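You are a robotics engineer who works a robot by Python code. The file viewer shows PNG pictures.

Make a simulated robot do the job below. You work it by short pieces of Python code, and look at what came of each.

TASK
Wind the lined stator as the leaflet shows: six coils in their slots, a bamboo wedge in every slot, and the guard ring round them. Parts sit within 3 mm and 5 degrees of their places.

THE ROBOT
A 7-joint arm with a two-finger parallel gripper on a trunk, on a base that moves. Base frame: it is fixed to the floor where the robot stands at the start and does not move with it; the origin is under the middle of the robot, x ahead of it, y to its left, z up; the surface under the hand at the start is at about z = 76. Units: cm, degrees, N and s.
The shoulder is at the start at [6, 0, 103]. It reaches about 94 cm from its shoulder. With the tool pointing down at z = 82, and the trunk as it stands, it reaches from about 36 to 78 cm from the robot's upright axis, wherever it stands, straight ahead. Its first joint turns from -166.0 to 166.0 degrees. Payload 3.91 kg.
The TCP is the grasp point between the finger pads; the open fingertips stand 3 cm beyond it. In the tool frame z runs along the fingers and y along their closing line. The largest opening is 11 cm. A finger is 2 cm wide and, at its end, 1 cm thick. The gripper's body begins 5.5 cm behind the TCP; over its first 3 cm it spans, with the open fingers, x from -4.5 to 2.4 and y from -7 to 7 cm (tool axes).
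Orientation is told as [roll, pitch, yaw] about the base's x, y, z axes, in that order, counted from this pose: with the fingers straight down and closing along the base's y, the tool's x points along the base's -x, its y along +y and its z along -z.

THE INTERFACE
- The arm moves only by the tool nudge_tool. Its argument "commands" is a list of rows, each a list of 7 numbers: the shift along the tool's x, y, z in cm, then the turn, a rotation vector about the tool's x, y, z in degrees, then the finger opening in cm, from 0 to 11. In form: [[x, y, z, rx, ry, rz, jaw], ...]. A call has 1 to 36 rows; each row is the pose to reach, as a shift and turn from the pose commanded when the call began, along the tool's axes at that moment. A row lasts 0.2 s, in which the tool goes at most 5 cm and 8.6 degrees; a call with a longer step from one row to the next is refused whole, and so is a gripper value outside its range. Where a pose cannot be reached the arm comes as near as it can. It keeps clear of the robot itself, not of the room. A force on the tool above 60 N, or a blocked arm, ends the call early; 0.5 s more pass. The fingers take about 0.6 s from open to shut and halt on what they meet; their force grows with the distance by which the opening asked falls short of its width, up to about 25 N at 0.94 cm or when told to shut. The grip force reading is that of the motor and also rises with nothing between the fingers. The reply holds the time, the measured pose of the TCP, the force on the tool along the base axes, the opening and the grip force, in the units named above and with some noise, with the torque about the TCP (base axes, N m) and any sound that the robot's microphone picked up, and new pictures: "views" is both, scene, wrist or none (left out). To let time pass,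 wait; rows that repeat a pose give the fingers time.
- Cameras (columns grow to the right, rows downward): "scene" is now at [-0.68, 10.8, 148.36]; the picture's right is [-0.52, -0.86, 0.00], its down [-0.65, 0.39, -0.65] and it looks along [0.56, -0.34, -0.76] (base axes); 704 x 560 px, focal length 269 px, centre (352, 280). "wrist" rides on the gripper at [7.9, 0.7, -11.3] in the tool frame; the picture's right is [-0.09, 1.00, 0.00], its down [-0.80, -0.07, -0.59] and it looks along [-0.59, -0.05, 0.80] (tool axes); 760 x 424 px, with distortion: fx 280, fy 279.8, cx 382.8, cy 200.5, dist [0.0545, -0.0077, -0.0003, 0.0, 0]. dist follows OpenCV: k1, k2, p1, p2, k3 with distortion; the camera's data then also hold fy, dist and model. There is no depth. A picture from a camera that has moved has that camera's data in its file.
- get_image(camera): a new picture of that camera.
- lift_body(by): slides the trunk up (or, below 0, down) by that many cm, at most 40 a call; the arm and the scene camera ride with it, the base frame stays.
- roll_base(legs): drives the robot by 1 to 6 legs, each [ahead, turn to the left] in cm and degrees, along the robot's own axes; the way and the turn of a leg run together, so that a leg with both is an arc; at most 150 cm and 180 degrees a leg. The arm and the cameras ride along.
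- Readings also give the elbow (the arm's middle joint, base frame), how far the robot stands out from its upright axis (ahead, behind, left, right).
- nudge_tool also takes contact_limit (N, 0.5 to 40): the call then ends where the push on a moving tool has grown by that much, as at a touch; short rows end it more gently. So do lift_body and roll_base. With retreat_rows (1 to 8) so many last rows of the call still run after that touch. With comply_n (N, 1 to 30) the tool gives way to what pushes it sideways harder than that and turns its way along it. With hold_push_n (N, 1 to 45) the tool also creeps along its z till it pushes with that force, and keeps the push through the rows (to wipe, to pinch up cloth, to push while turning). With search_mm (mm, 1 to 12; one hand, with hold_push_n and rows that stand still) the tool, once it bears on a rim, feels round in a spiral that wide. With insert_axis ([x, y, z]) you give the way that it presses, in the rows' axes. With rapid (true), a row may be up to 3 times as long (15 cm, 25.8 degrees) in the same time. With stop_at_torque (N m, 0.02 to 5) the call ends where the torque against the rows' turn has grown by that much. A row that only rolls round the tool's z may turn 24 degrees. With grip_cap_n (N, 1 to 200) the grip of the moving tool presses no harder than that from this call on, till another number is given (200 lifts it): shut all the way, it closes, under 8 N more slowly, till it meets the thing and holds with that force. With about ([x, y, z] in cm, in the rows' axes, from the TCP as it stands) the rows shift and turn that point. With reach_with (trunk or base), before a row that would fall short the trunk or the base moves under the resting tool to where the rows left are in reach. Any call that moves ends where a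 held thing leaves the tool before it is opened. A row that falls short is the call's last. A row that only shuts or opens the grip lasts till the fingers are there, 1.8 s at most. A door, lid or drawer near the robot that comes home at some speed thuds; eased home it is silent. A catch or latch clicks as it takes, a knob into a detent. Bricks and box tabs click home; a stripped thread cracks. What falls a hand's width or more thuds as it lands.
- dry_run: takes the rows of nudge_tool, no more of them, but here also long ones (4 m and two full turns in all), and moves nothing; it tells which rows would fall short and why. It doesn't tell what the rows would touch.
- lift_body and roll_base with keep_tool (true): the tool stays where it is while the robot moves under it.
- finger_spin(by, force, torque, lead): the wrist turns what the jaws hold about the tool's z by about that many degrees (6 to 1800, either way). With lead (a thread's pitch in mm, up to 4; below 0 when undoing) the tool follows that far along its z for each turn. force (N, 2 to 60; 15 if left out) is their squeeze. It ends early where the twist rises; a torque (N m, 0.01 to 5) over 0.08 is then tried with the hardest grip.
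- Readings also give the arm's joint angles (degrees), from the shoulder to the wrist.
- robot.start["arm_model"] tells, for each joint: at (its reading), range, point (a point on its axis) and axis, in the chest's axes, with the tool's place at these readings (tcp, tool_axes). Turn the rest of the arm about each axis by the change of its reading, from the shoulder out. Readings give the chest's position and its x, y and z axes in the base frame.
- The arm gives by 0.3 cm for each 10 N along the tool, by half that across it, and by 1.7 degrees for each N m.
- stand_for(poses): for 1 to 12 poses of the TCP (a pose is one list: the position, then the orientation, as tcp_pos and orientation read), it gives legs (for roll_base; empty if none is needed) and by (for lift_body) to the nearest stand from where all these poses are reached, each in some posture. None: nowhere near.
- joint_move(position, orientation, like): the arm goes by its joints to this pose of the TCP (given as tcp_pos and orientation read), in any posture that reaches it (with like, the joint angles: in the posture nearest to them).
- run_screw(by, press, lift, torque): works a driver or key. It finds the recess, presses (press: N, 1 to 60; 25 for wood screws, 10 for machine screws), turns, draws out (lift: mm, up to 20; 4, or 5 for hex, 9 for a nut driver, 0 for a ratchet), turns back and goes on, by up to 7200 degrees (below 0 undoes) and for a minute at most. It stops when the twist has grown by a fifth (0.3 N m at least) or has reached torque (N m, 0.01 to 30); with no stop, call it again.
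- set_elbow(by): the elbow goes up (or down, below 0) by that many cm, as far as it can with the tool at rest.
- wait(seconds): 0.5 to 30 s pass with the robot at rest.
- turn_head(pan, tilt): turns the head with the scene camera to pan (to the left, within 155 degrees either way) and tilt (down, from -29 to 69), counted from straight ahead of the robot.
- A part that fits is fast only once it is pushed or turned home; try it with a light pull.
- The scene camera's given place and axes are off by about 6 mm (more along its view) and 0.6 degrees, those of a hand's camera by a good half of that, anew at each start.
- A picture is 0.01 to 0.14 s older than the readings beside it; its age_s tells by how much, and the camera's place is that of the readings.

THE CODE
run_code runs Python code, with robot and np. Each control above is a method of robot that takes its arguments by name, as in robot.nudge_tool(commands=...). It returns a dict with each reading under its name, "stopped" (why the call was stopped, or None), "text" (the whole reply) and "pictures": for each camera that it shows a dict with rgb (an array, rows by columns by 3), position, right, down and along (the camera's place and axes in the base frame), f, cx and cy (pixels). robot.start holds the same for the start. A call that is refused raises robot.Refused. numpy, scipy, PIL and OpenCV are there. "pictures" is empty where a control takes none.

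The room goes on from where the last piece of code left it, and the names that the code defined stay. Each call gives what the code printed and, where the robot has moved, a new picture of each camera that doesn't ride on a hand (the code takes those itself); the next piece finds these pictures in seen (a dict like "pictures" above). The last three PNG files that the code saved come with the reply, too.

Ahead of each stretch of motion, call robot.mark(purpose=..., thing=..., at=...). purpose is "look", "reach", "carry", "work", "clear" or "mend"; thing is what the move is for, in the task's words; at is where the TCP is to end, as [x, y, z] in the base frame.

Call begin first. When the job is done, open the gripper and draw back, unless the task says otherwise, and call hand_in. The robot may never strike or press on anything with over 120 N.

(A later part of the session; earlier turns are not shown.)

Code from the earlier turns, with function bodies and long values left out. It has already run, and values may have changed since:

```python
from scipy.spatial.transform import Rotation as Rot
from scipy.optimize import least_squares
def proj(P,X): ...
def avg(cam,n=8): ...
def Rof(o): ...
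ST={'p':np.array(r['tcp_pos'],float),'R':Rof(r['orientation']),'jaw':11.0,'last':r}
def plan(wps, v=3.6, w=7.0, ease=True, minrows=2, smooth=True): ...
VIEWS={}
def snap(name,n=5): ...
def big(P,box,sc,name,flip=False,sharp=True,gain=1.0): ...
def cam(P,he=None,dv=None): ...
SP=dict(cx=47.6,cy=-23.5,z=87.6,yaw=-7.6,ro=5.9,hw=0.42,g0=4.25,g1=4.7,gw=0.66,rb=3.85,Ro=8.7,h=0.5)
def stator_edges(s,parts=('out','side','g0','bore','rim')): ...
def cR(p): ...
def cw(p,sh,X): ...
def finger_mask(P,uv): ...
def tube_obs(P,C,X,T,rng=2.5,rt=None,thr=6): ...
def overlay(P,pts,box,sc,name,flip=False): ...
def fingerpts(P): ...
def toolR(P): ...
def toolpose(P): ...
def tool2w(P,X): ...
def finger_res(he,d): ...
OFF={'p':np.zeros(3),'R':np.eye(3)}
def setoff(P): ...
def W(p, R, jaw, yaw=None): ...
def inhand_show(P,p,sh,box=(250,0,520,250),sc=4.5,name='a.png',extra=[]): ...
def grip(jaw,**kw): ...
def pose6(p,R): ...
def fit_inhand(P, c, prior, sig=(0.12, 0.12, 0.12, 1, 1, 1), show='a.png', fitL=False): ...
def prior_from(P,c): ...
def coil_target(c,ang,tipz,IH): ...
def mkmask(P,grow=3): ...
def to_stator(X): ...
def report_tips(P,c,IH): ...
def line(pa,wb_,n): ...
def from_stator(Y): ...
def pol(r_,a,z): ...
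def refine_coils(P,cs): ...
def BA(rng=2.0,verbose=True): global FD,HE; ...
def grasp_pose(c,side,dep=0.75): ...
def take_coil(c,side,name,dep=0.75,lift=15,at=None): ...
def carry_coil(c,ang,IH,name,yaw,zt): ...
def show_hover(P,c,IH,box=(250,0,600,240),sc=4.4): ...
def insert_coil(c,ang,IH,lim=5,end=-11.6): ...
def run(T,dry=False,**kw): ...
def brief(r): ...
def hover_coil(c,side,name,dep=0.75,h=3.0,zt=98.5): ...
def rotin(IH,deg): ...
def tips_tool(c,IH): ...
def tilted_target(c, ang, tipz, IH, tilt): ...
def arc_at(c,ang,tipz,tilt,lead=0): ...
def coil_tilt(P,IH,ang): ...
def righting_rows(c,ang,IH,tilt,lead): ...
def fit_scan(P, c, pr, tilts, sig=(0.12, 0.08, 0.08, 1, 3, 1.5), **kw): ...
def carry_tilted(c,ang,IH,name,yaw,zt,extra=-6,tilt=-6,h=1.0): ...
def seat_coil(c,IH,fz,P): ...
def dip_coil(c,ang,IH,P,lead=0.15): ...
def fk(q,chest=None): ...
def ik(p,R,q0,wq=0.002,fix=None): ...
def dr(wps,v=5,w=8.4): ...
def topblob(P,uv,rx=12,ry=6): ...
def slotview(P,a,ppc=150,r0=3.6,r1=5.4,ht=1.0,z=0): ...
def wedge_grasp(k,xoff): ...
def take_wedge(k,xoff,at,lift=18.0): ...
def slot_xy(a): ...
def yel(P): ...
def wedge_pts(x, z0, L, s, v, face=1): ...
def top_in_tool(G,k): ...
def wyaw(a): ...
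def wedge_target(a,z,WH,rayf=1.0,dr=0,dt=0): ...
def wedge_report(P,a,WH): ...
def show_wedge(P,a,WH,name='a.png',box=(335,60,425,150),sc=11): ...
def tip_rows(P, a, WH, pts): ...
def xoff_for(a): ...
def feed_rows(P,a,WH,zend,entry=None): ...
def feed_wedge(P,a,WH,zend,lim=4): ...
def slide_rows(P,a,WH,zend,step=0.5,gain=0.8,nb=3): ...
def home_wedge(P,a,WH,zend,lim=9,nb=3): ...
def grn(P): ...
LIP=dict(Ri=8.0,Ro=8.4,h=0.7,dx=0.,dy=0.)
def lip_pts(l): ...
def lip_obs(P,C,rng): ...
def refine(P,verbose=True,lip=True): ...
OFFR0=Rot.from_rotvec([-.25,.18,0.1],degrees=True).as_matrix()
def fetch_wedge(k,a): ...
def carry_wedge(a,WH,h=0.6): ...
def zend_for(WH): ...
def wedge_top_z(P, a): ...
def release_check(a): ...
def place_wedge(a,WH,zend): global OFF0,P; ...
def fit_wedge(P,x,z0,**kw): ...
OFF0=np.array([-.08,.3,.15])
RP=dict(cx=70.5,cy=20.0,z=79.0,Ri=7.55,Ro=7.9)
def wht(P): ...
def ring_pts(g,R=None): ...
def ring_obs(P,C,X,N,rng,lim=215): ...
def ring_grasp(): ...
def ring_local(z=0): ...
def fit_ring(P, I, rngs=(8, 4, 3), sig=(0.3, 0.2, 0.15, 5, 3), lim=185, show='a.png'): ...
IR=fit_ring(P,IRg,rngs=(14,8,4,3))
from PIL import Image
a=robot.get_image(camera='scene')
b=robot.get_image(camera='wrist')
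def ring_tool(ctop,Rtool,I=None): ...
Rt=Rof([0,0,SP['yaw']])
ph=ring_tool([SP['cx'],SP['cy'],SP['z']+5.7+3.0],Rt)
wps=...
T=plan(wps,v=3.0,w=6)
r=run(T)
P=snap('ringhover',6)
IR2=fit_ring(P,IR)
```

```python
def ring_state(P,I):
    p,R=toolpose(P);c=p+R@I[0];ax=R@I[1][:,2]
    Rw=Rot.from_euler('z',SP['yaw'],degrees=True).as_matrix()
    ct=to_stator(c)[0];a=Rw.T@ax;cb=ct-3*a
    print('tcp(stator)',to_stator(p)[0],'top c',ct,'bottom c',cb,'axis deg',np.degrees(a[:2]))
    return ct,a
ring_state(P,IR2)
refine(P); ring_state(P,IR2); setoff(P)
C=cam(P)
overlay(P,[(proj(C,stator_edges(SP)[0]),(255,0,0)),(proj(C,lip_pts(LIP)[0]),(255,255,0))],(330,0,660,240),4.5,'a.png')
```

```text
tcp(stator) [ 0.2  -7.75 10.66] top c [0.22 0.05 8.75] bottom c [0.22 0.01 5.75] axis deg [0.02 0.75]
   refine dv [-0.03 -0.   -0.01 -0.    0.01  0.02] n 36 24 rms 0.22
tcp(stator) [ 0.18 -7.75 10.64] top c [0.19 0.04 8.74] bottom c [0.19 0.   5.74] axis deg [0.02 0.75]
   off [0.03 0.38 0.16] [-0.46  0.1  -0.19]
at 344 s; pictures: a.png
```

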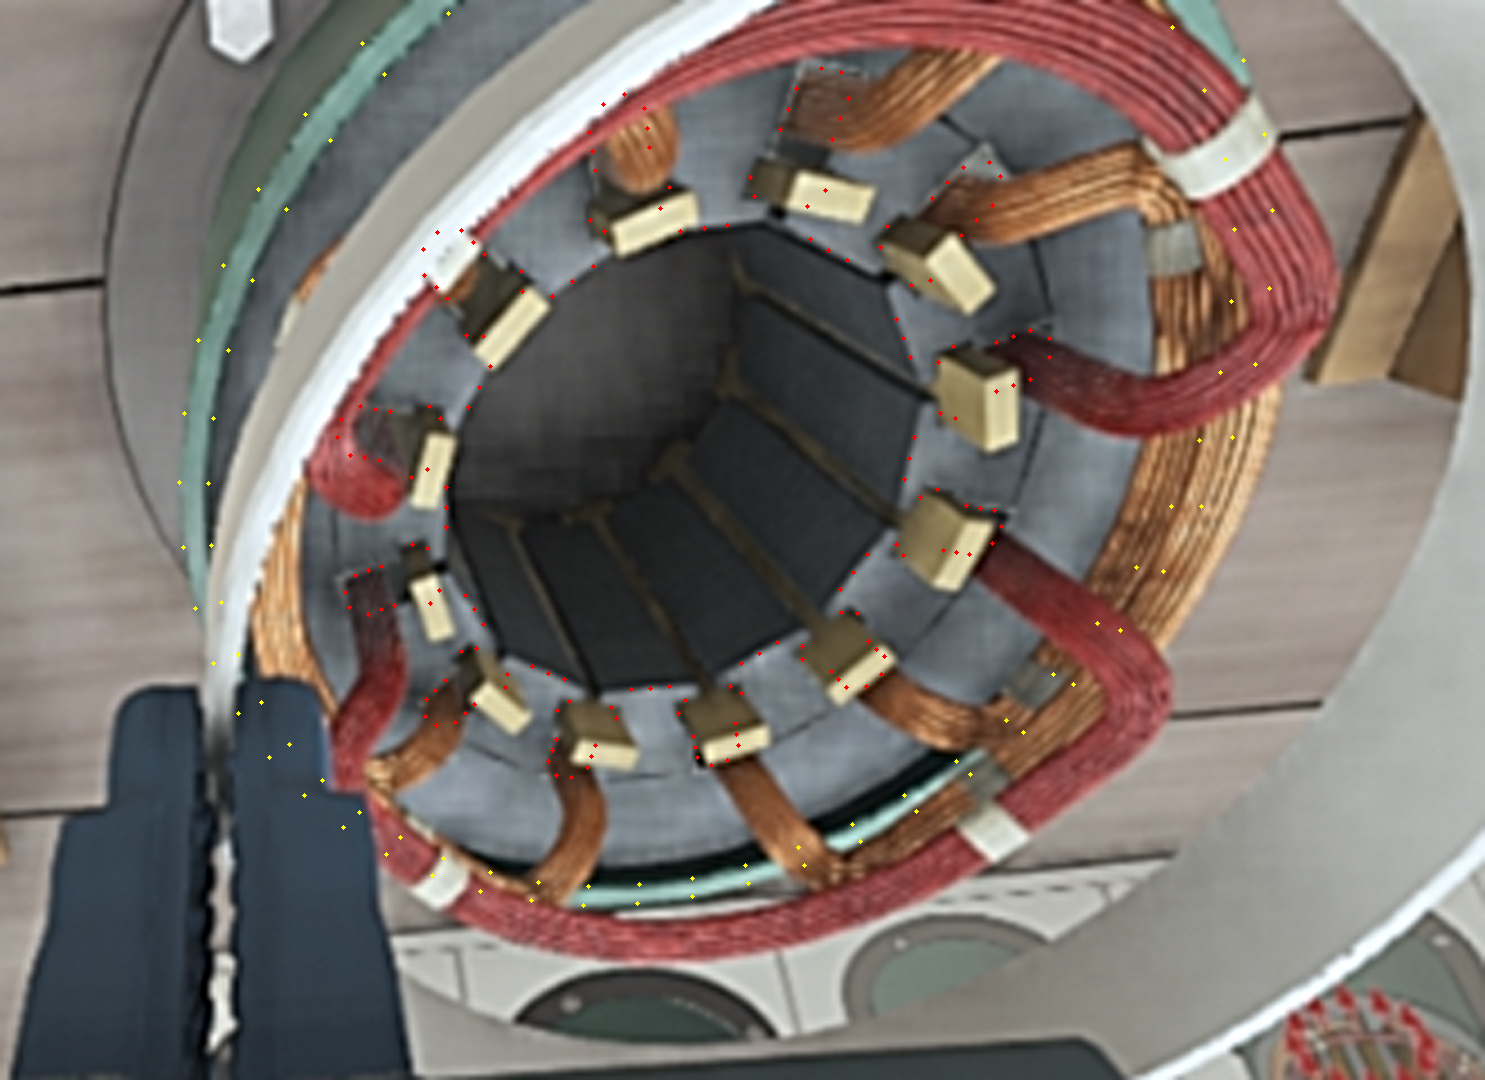

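```python
IR=IR2
Rw=Rot.from_euler('z',SP['yaw'],degrees=True).as_matrix()
def ring_pose(b,th,I=None):
    I=IR if I is None else I
    a=Rw@np.array([0,np.sin(np.radians(th)),np.cos(np.radians(th))])
    R0=Rof([0,0,SP['yaw']]);a0=R0@I[1][:,2];v=np.cross(a0,a);ang=np.arcsin(np.linalg.norm(v))
    R=Rot.from_rotvec(v/np.linalg.norm(v)*ang).as_matrix()@R0
    top=from_stator(np.array(b,float))[0]+3*a
    return top-R@I[0],R
OFF['p']=0.6*OFF['p']+0.4*OFF0; OFF['R']=Rot.from_rotvec([-0.38,0.13,-0.05],degrees=True).as_matrix()
w1=W(*ring_pose([0,0,4.8],2.0),0); w2=W(*ring_pose([0,0,3.3],5.0),0); w3=W(*ring_pose([0,-0.08,2.05],7.0),0)
print(w1,w2,w3,sep='\n')
T=np.r_[line(None,w1,2),line(w1,w2,3),line(w2,w3,3)]
r=run(T,contact_limit=3)
P=snap('ringlow',6)
IR3=fit_ring(P,IR,show='b.png')
ring_state(P,IR3);refine(P); ring_state(P,IR3)
C=cam(P)
overlay(P,[(proj(C,stator_edges(SP)[0]),(255,0,0)),(proj(C,lip_pts(LIP)[0]),(255,255,0))],(330,0,760,260),3.6,'a.png')
```

```text
(array([ 46.09, -30.98,  97.95]), array([-1.05, -0.21, -7.57]), 0)
(array([ 46.13, -30.71,  96.84]), array([-4.05, -0.21, -7.56]), 0)
(array([ 46.14, -30.6 ,  95.85]), array([-6.05, -0.21, -7.56]), 0)
t 346.5 tcp [46.18, -30.26, 96.1] [-6.1, -0.3, -7.5] F [0.3, -0.2, -0.2] T [-0.04, 0.0, 0.0] w 0.3 24.8 q [-49.0, 18.5, -49.3, 124.5, 11.3, 43.4, -9.1]
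    err [0.04 0.34 0.25]
   ring dx [-0.    0.01  0.    0.02 -0.04] n 24 rms 0.32 c [0.03 7.81 1.88] axis [-0.002, 0.01, -1.0]
tcp(stator) [-0.04 -7.34  7.9 ] top c [-0.07  0.23  5.21] bottom c [-0.06 -0.12  2.23] axis deg [-0.25  6.59]
   refine dv [ 0.07  0.01 -0.12 -0.01  0.01 -0.04] n 34 20 rms 0.28
tcp(stator) [ 0.03 -7.32  7.78] top c [-0.    0.25  5.09] bottom c [ 0.01 -0.1   2.11] axis deg [-0.24  6.6 ]
at 346 s; pictures: scene, b.png, a.png
```

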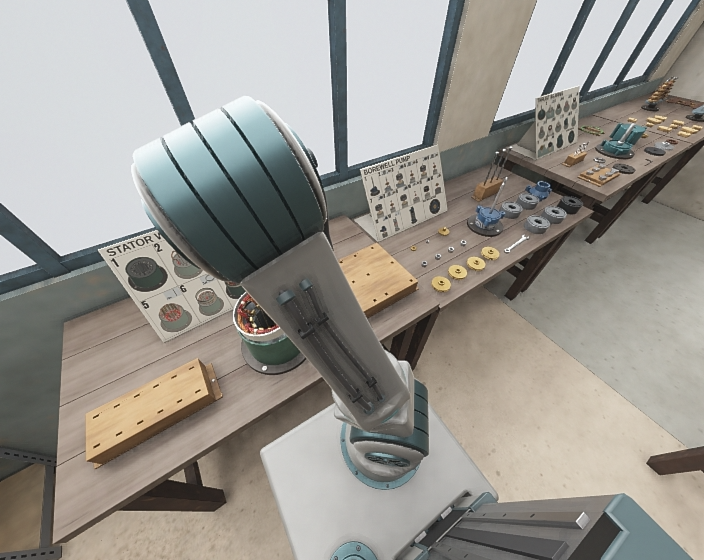

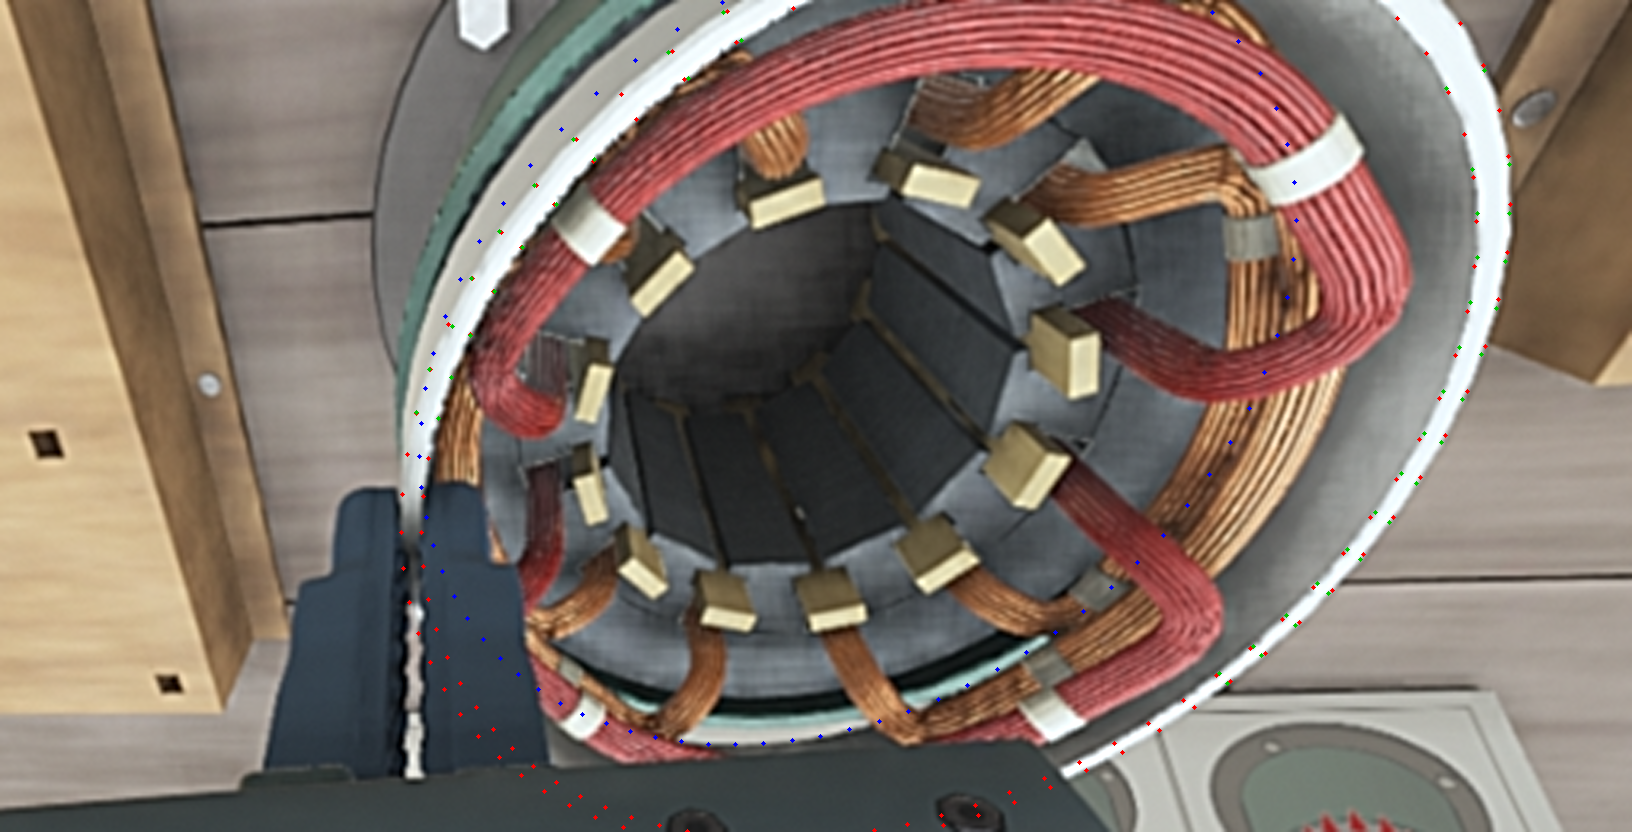

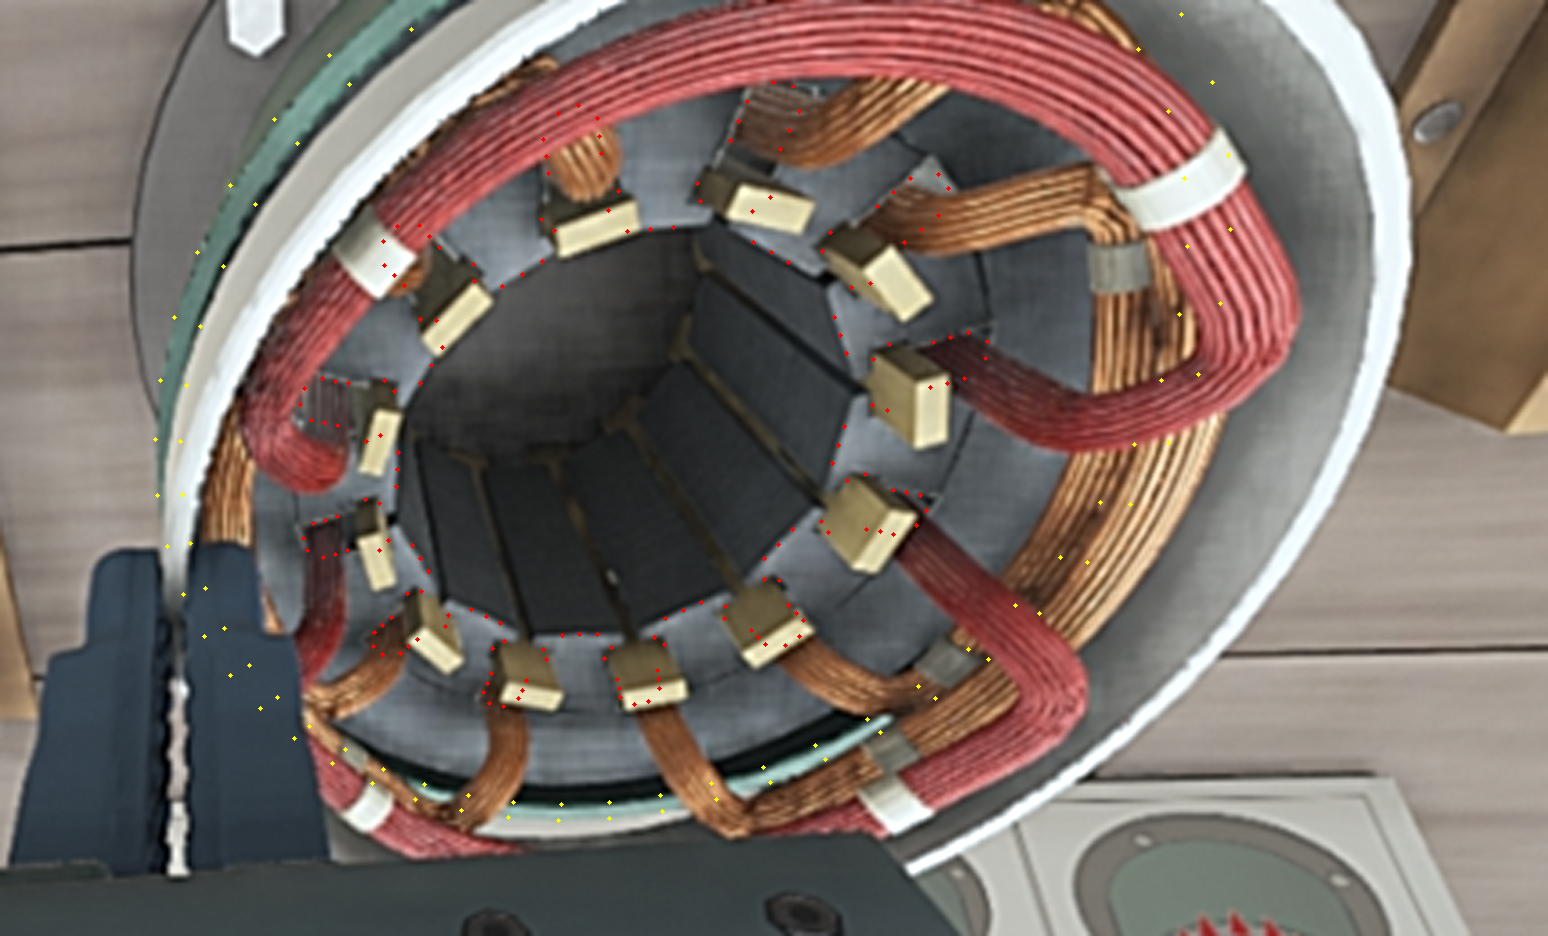

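```python
setoff(P); IR=IR3
robot.mark(purpose='carry',thing='guard ring',at=[46.15,-30.3,94.9])
w=W(*ring_pose([0,-0.10,0.97],6.9),0); print(w,ST['p'],ST['o'])
r=run(line(None,w,5),contact_limit=1.5)
P=snap('ringin',6)
IR4=fit_ring(P,IR,show='b.png')
ring_state(P,IR4);refine(P); ring_state(P,IR4)
C=cam(P)
overlay(P,[(proj(C,stator_edges(SP)[0]),(255,0,0)),(proj(C,lip_pts(LIP)[0]),(255,255,0))],(330,0,760,260),3.6,'a.png')
S=avg('scene',6); big(S,(215,275,315,375),10,'c.png')
```

```text
off [-0.03  0.3   0.15] [-0.01 -0.11  0.06]
(array([ 46.14, -30.57,  94.75]), array([-6.33,  0.02, -7.68]), 0) [ 46.14 -30.6   95.85] [-6.05 -0.21 -7.56]
t 348.0 tcp [46.06, -30.19, 94.97] [-6.6, 0.0, -7.4] F [0.5, -0.9, -1.3] T [-0.02, 0.03, 0.03] w 0.3 25.3 q [-48.1, 20.0, -48.3, 125.0, 12.4, 42.0, -9.7]
    err [-0.08  0.38  0.22]
   ring dx [ 0.   -0.01 -0.04  0.09 -0.1 ] n 22 rms 0.46 c [0.03 7.8  1.85] axis [0.0, 0.012, -1.0]
tcp(stator) [-0.04 -7.3   6.67] top c [-0.08  0.23  3.94] bottom c [-0.07 -0.14  0.97] axis deg [-0.09  7.2 ]
   refine dv [ 0.01  0.05 -0.04 -0.    0.    0.01] n 33 10 rms 0.26
tcp(stator) [-0.04 -7.25  6.64] top c [-0.07  0.29  3.91] bottom c [-0.07 -0.09  0.93] axis deg [-0.08  7.2 ]
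at 348 s; pictures: scene, b.png, a.png, c.png
```

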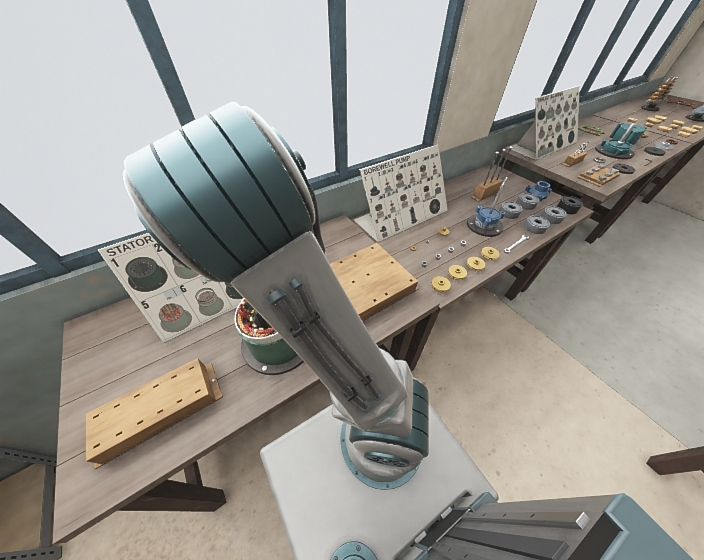

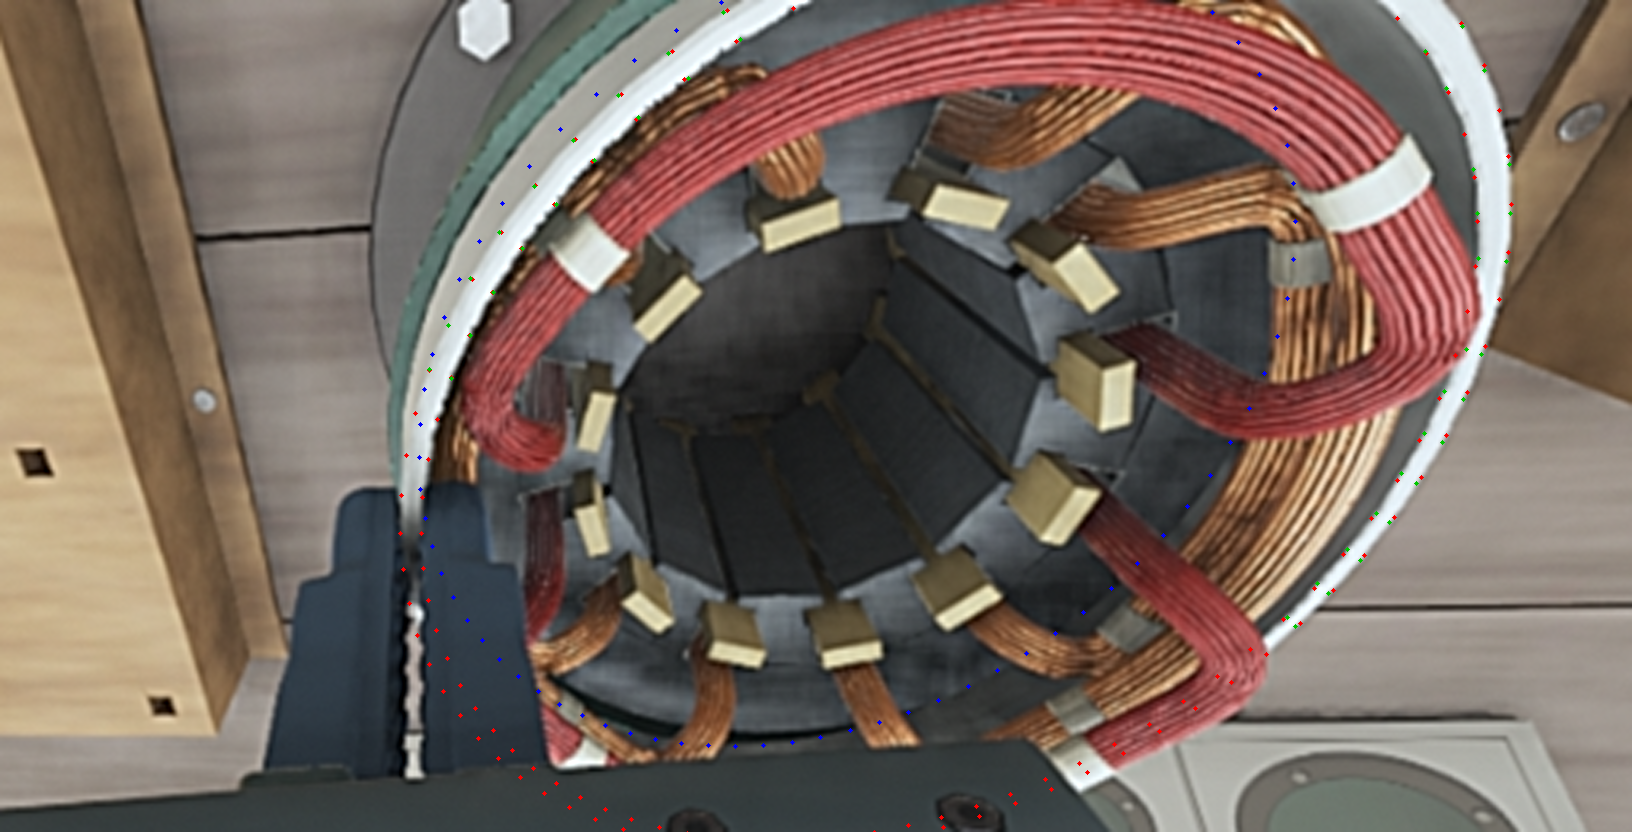

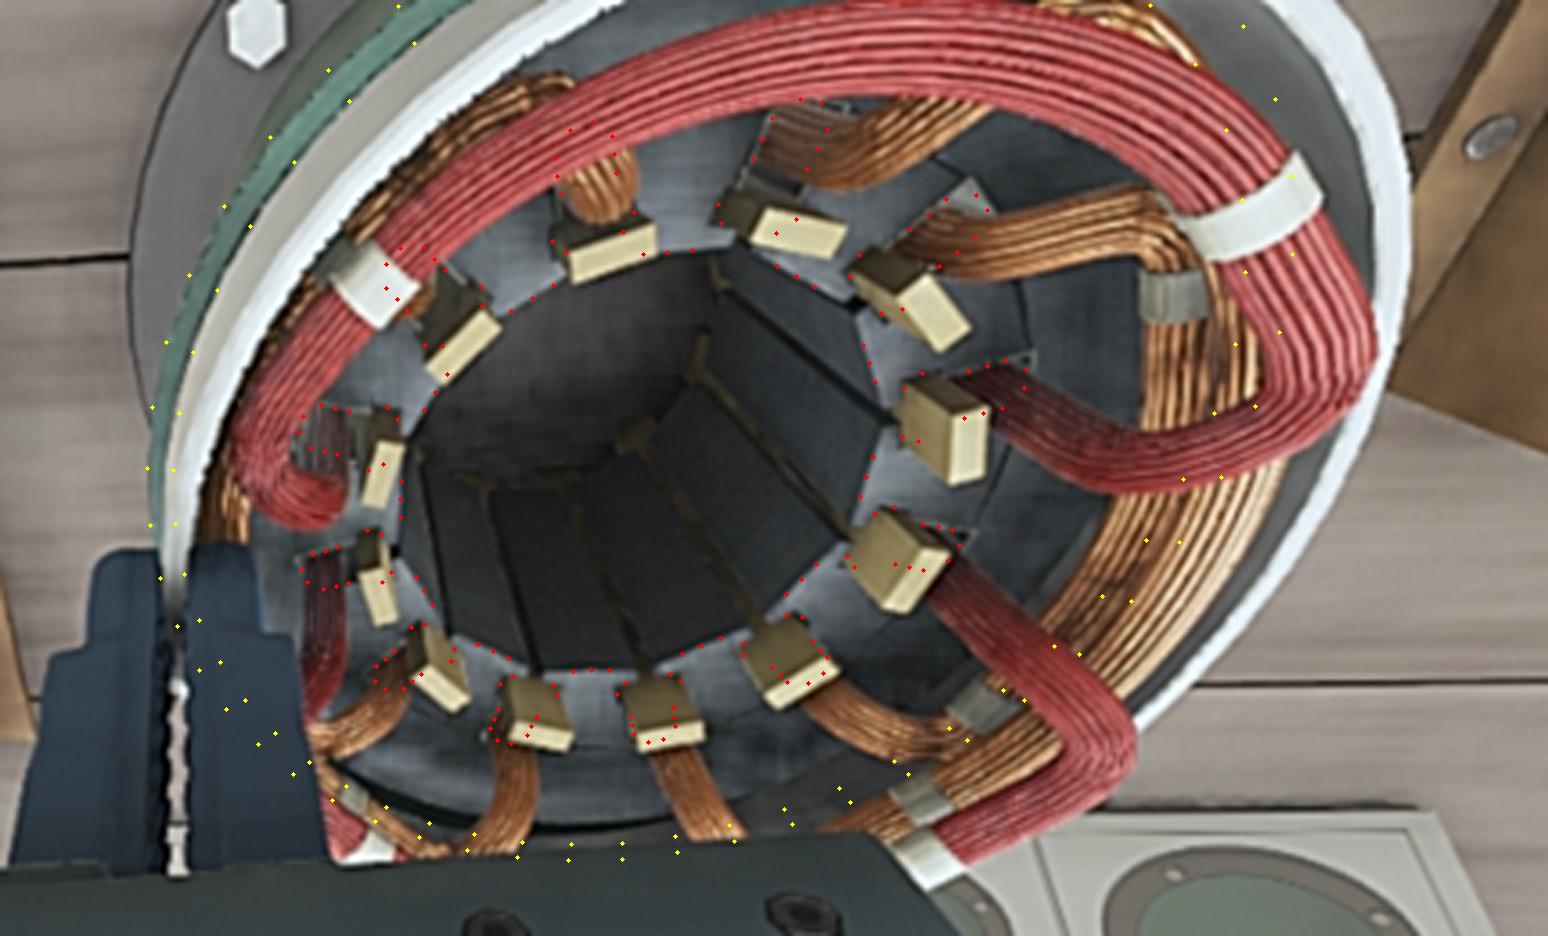

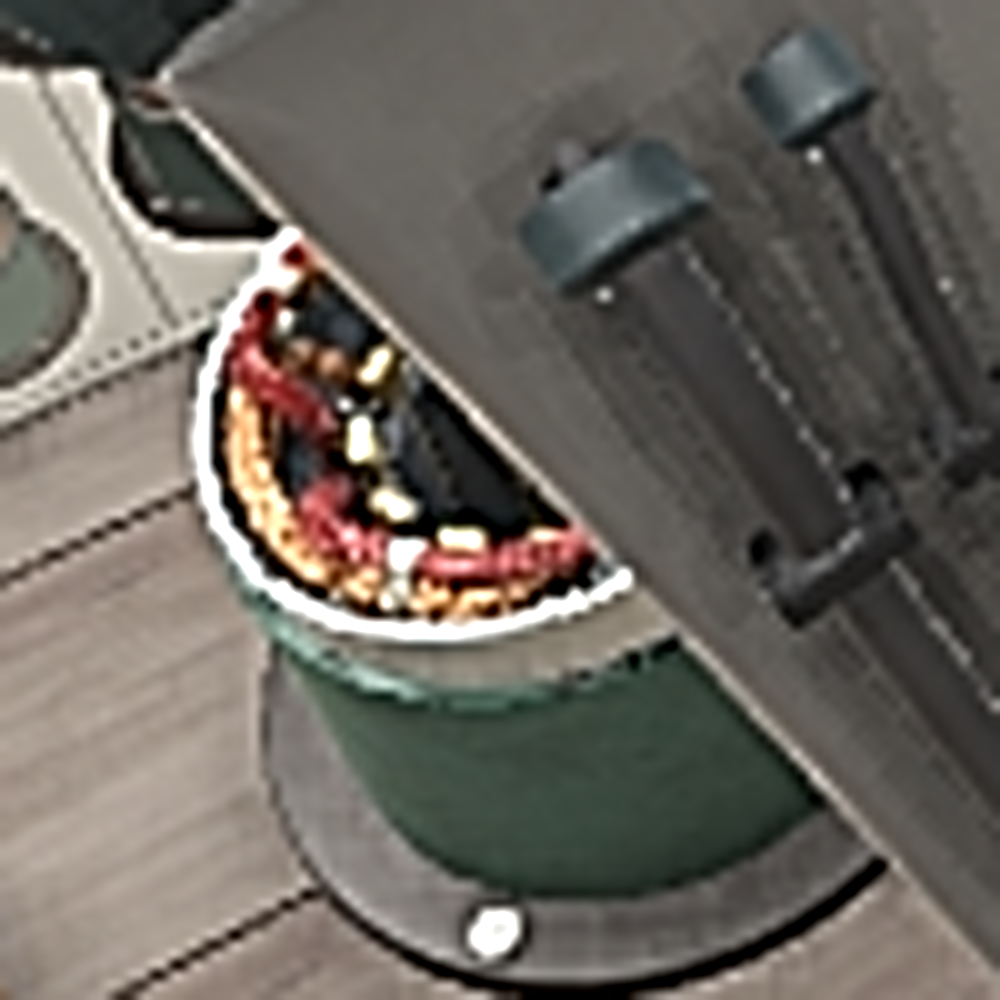

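```python
d=Rw@np.array([0.06,0.14,0.0])
r=run(line(None,(ST['p']+d,ST['o'],0),2),contact_limit=2.5)
P=snap('ringpush',5)
IR5=fit_ring(P,IR,show=None);refine(P); ct,a=ring_state(P,IR5)
```

```text
t 348.7 tcp [46.35, -30.13, 94.87] [-6.6, 0.0, -7.4] F [0.6, -0.1, 0.1] T [-0.02, 0.0, 0.01] w 0.3 24.9 q [-48.2, 20.1, -48.2, 124.8, 12.4, 42.1, -9.6]
    err [0.13 0.31 0.12]
   ring dx [ 0.   -0.01 -0.04  0.07 -0.04] n 25 rms 0.41 c [0.03 7.8  1.86] axis [-0.001, 0.011, -1.0]
   refine dv [ 0.06  0.11 -0.07  0.    0.   -0.09] n 35 14 rms 0.30
tcp(stator) [ 0.1  -7.15  6.66] top c [0.05 0.39 3.93] bottom c [0.05 0.01 0.95] axis deg [-0.03  7.14]
at 349 s; pictures: scene
```

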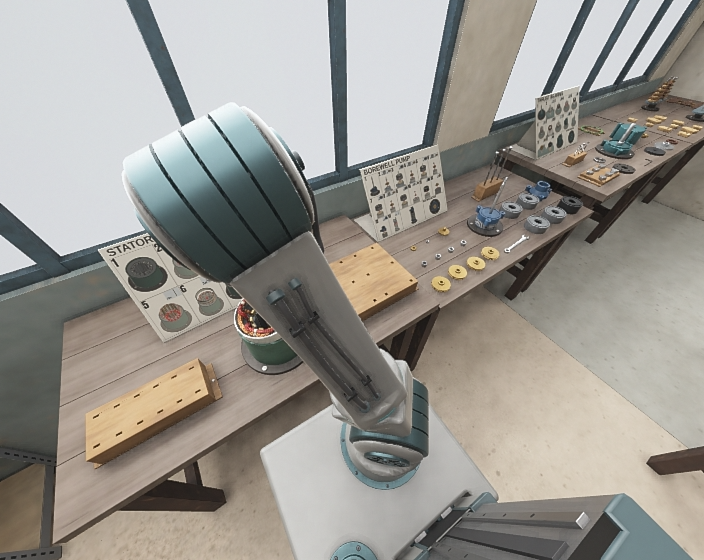

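```python
d=Rw@np.array([-0.02,0.07,0.0]);p1=ST['p']+d
r=run(np.array([[*p1,*ST['o'],0],[*p1,*ST['o'],0],[*p1,*ST['o'],0.7],[*p1,*ST['o'],0.7]]))
print(r['text'][:330])
P=snap('ringrel',6);refine(P);C=cam(P)
g=dict(cx=SP['cx'],cy=SP['cy'],z=SP['z']+3.0,Ri=RP['Ri'],Ro=RP['Ro'])
overlay(P,[(proj(C,ring_pts(g)[0]),(255,0,0)),(proj(C,lip_pts(LIP)[0]),(255,255,0))],(330,0,760,260),3.6,'a.png')
S=avg('scene',6); big(S,(215,275,315,375),10,'c.png')
```

```text
t 349.8 tcp [46.21, -30.02, 95.07] [-6.6, 0.2, -7.4] F [1.7, -0.1, 0.0] T [0.0, -0.02, 0.05] w 0.79 0.1 q [-48.2, 20.2, -48.1, 124.7, 12.5, 42.3, -9.4]
    ['mean force: [0.14, -0.49, -0.24]']
    err [-0.    0.35  0.32]
time: 349.8
tcp_pos: [46.21, -30.02, 95.07]
orientation: [-6.6, 0.2, -7.4]
force: [1.7, -0.1, 0.0]
mean force: [0.14, -0.49, -0.24]
ft_torque: [0.0, -0.02, 0.05]
width: 0.79
finger_force: 0.1
joint angles: [-48.2, 20.2, -48.1, 124.7, 12.5, 42.3, -9.4]
elbow: [21.76, -18.4, 138.15]
joints allow a turn about the tool's z of: [230.
   refine dv [-0.    0.06 -0.03  0.    0.   -0.  ] n 31 12 rms 0.26
at 350 s; pictures: scene, a.png, c.png
```

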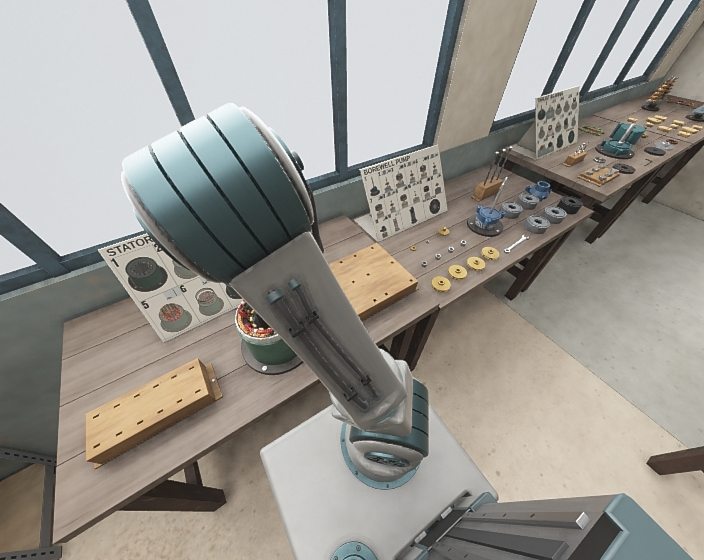

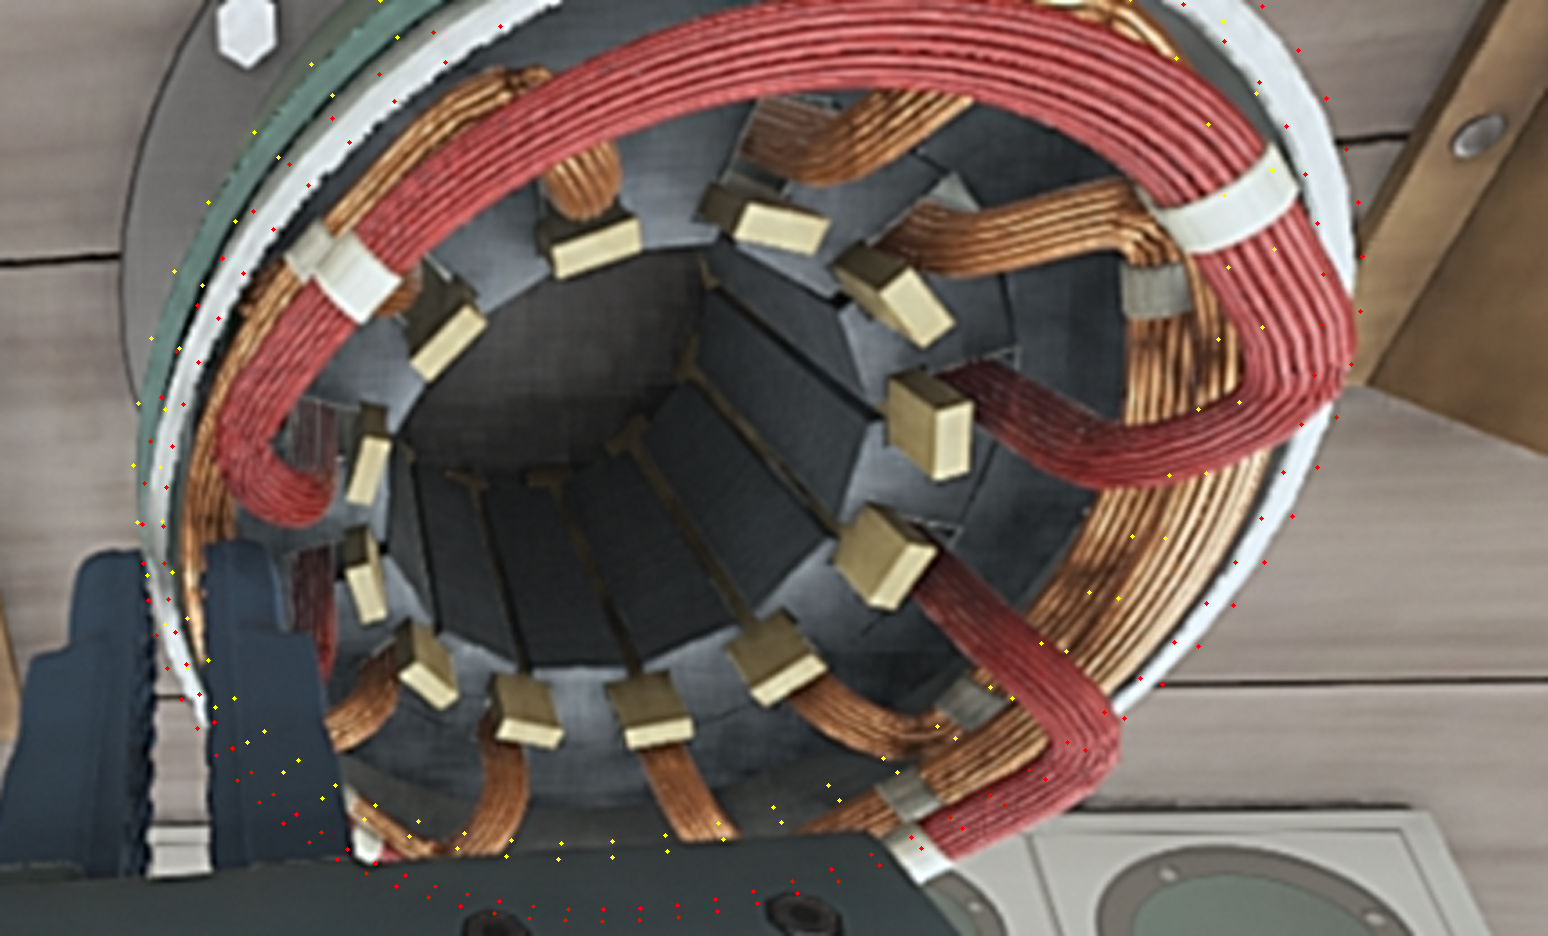

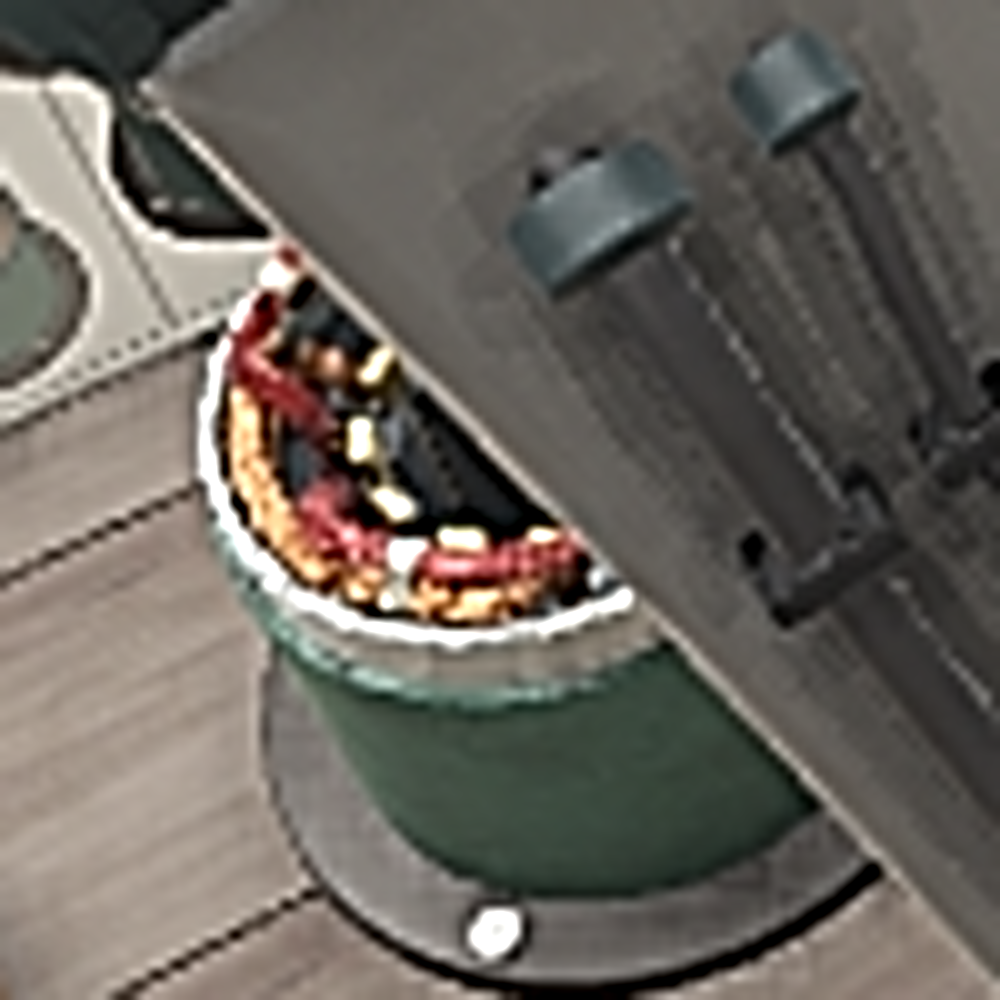

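```python
XL,NL=ring_local()
def ringX(x):
    R=Rw@Rot.from_rotvec([x[3],x[4],0],degrees=True).as_matrix();return XL@R.T+from_stator(x[:3])[0],NL@R.T
def fit_ring_w(Ps,x0,lim=175):
    x=np.array(x0,float)
    for rng in (6,4,3):
        X,N=ringX(x);obs=[(cam(P),)+ring_obs(P,cam(P),X,N,rng,lim) for P in Ps]
        def f(x):
            X,_=ringX(x);return np.concatenate([(((proj(C,X)-q)*n).sum(1))[ok]/0.6 for C,q,n,ok in obs]+[(x-x0)/np.array([1,1,2,10,10])])
        o=least_squares(f,x,loss='soft_l1');x=o.x
    sd=np.sqrt(np.diag(np.linalg.inv(o.jac.T@o.jac)))
    print('ring',x,'sd',sd,'n',[int(k[3].sum()/2) for k in obs],'rms %.2f'%(0.6*np.sqrt(np.mean(o.fun**2))));return x,obs
x,obs=fit_ring_w([P],[0,0,3,0,0])
x2,_=fit_ring_w([P],[0,0,3.35,-2.5,0])
C=cam(P)
overlay(P,[(proj(C,ringX(x)[0]),(255,0,0)),(proj(C,ringX([0,0.1,3.35,-2.5,0])[0]),(0,0,255)),(obs[0][1][obs[0][3]],(0,200,0))],(330,0,760,260),3.6,'a.png')
big(P,(350,0,490,210),6,'b.png')
```

```text
ring [ 0.06  0.06  2.84 -0.04 -0.14] sd [0.02 0.02 0.03 0.35 0.43] n [23] rms 0.41
ring [ 0.06  0.06  2.84 -0.04 -0.15] sd [0.02 0.02 0.03 0.35 0.43] n [23] rms 0.41
at 350 s; pictures: a.png, b.png
```

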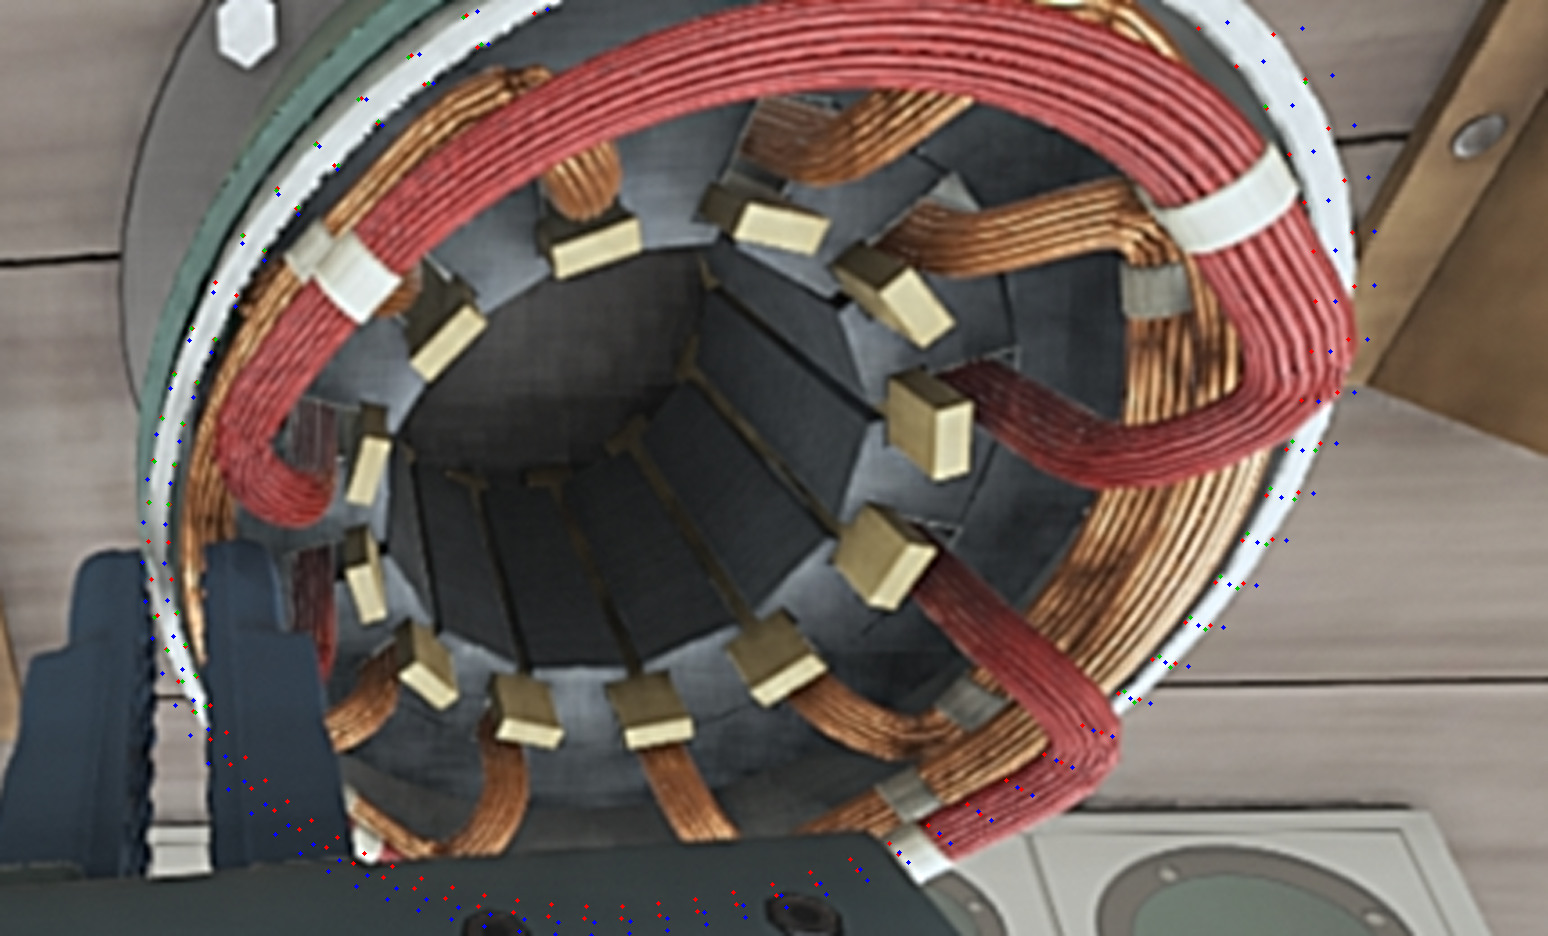

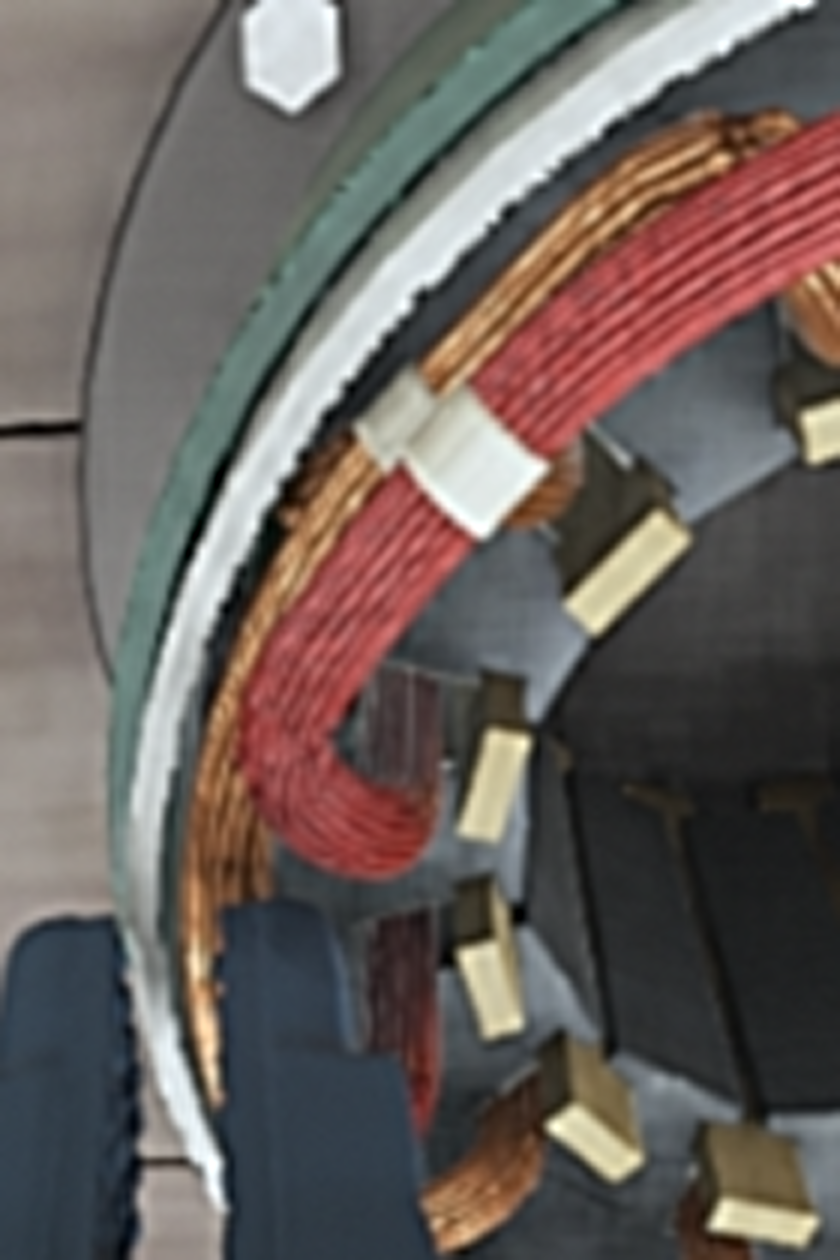

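```python
robot.mark(purpose='clear',thing='guard ring',at=[41,-36,107])
p=ST['p'].copy();o=ST['o'].copy()
wps=[(p+[0,0,3.2],o,0.7),(p+[-1.5,-1.5,7.5],[-3,0,-7.6],3.5),(np.array([41,-36,107.]),[0,0,-7.6],8)]
dr(wps)
T=plan(wps,v=2.6,w=5);print(T.round(1))
r=run(T)
P=snap('final',8);refine(P)
x,obs=fit_ring_w([P],[0,0,3,0,0])
x,obs=fit_ring_w([P,VIEWS['ringrel']],[0,0,3,0,0])
uv=proj(cam(P),from_stator([0,0,0]))[0];print(uv)
big(P,(uv[0]-130,max(0,uv[1]-120),uv[0]+130,uv[1]+120),5,'a.png')
S=avg('scene',8); big(S,(90,185,340,385),6,'c.png')
```

```text
4 every row is in reach
[[ 46.2 -30.4  95.4  -6.3   0.   -7.7   0.7]
 [ 46.1 -30.4  97.3  -6.2   0.   -7.7   0.8]
 [ 45.6 -31.   99.7  -5.    0.   -7.6   1.8]
 [ 44.7 -31.9 101.8  -3.3   0.   -7.6   3.3]
 [ 43.6 -33.1 103.7  -2.1   0.   -7.6   4.9]
 [ 42.3 -34.6 105.3  -1.    0.   -7.6   6.4]
 [ 41.3 -35.6 106.6  -0.3   0.   -7.6   7.6]
 [ 41.  -36.  107.    0.    0.   -7.6   8. ]]
t 351.7 tcp [41.05, -35.6, 107.26] [-0.4, -0.1, -7.4] F [-0.3, -0.7, 0.2] T [-0.01, -0.01, 0.02] w 7.96 0.1 q [-49.4, -3.8, -54.2, 121.4, -3.9, 60.8, -5.0]
    err [0.05 0.4  0.26]
   refine dv [ 0.06 -0.02 -0.05 -0.02  0.   -0.03] n 18 22 rms 0.23
ring [ 0.04  0.06  2.92 -0.1  -0.07] sd [0.01 0.02 0.07 0.33 0.37] n [45] rms 0.34
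ring [ 0.05  0.07  2.86 -0.17 -0.03] sd [0.01 0.01 0.02 0.18 0.27] n [45, 23] rms 0.43
[505.65 119.41]
at 352 s; pictures: scene, a.png, c.png
```

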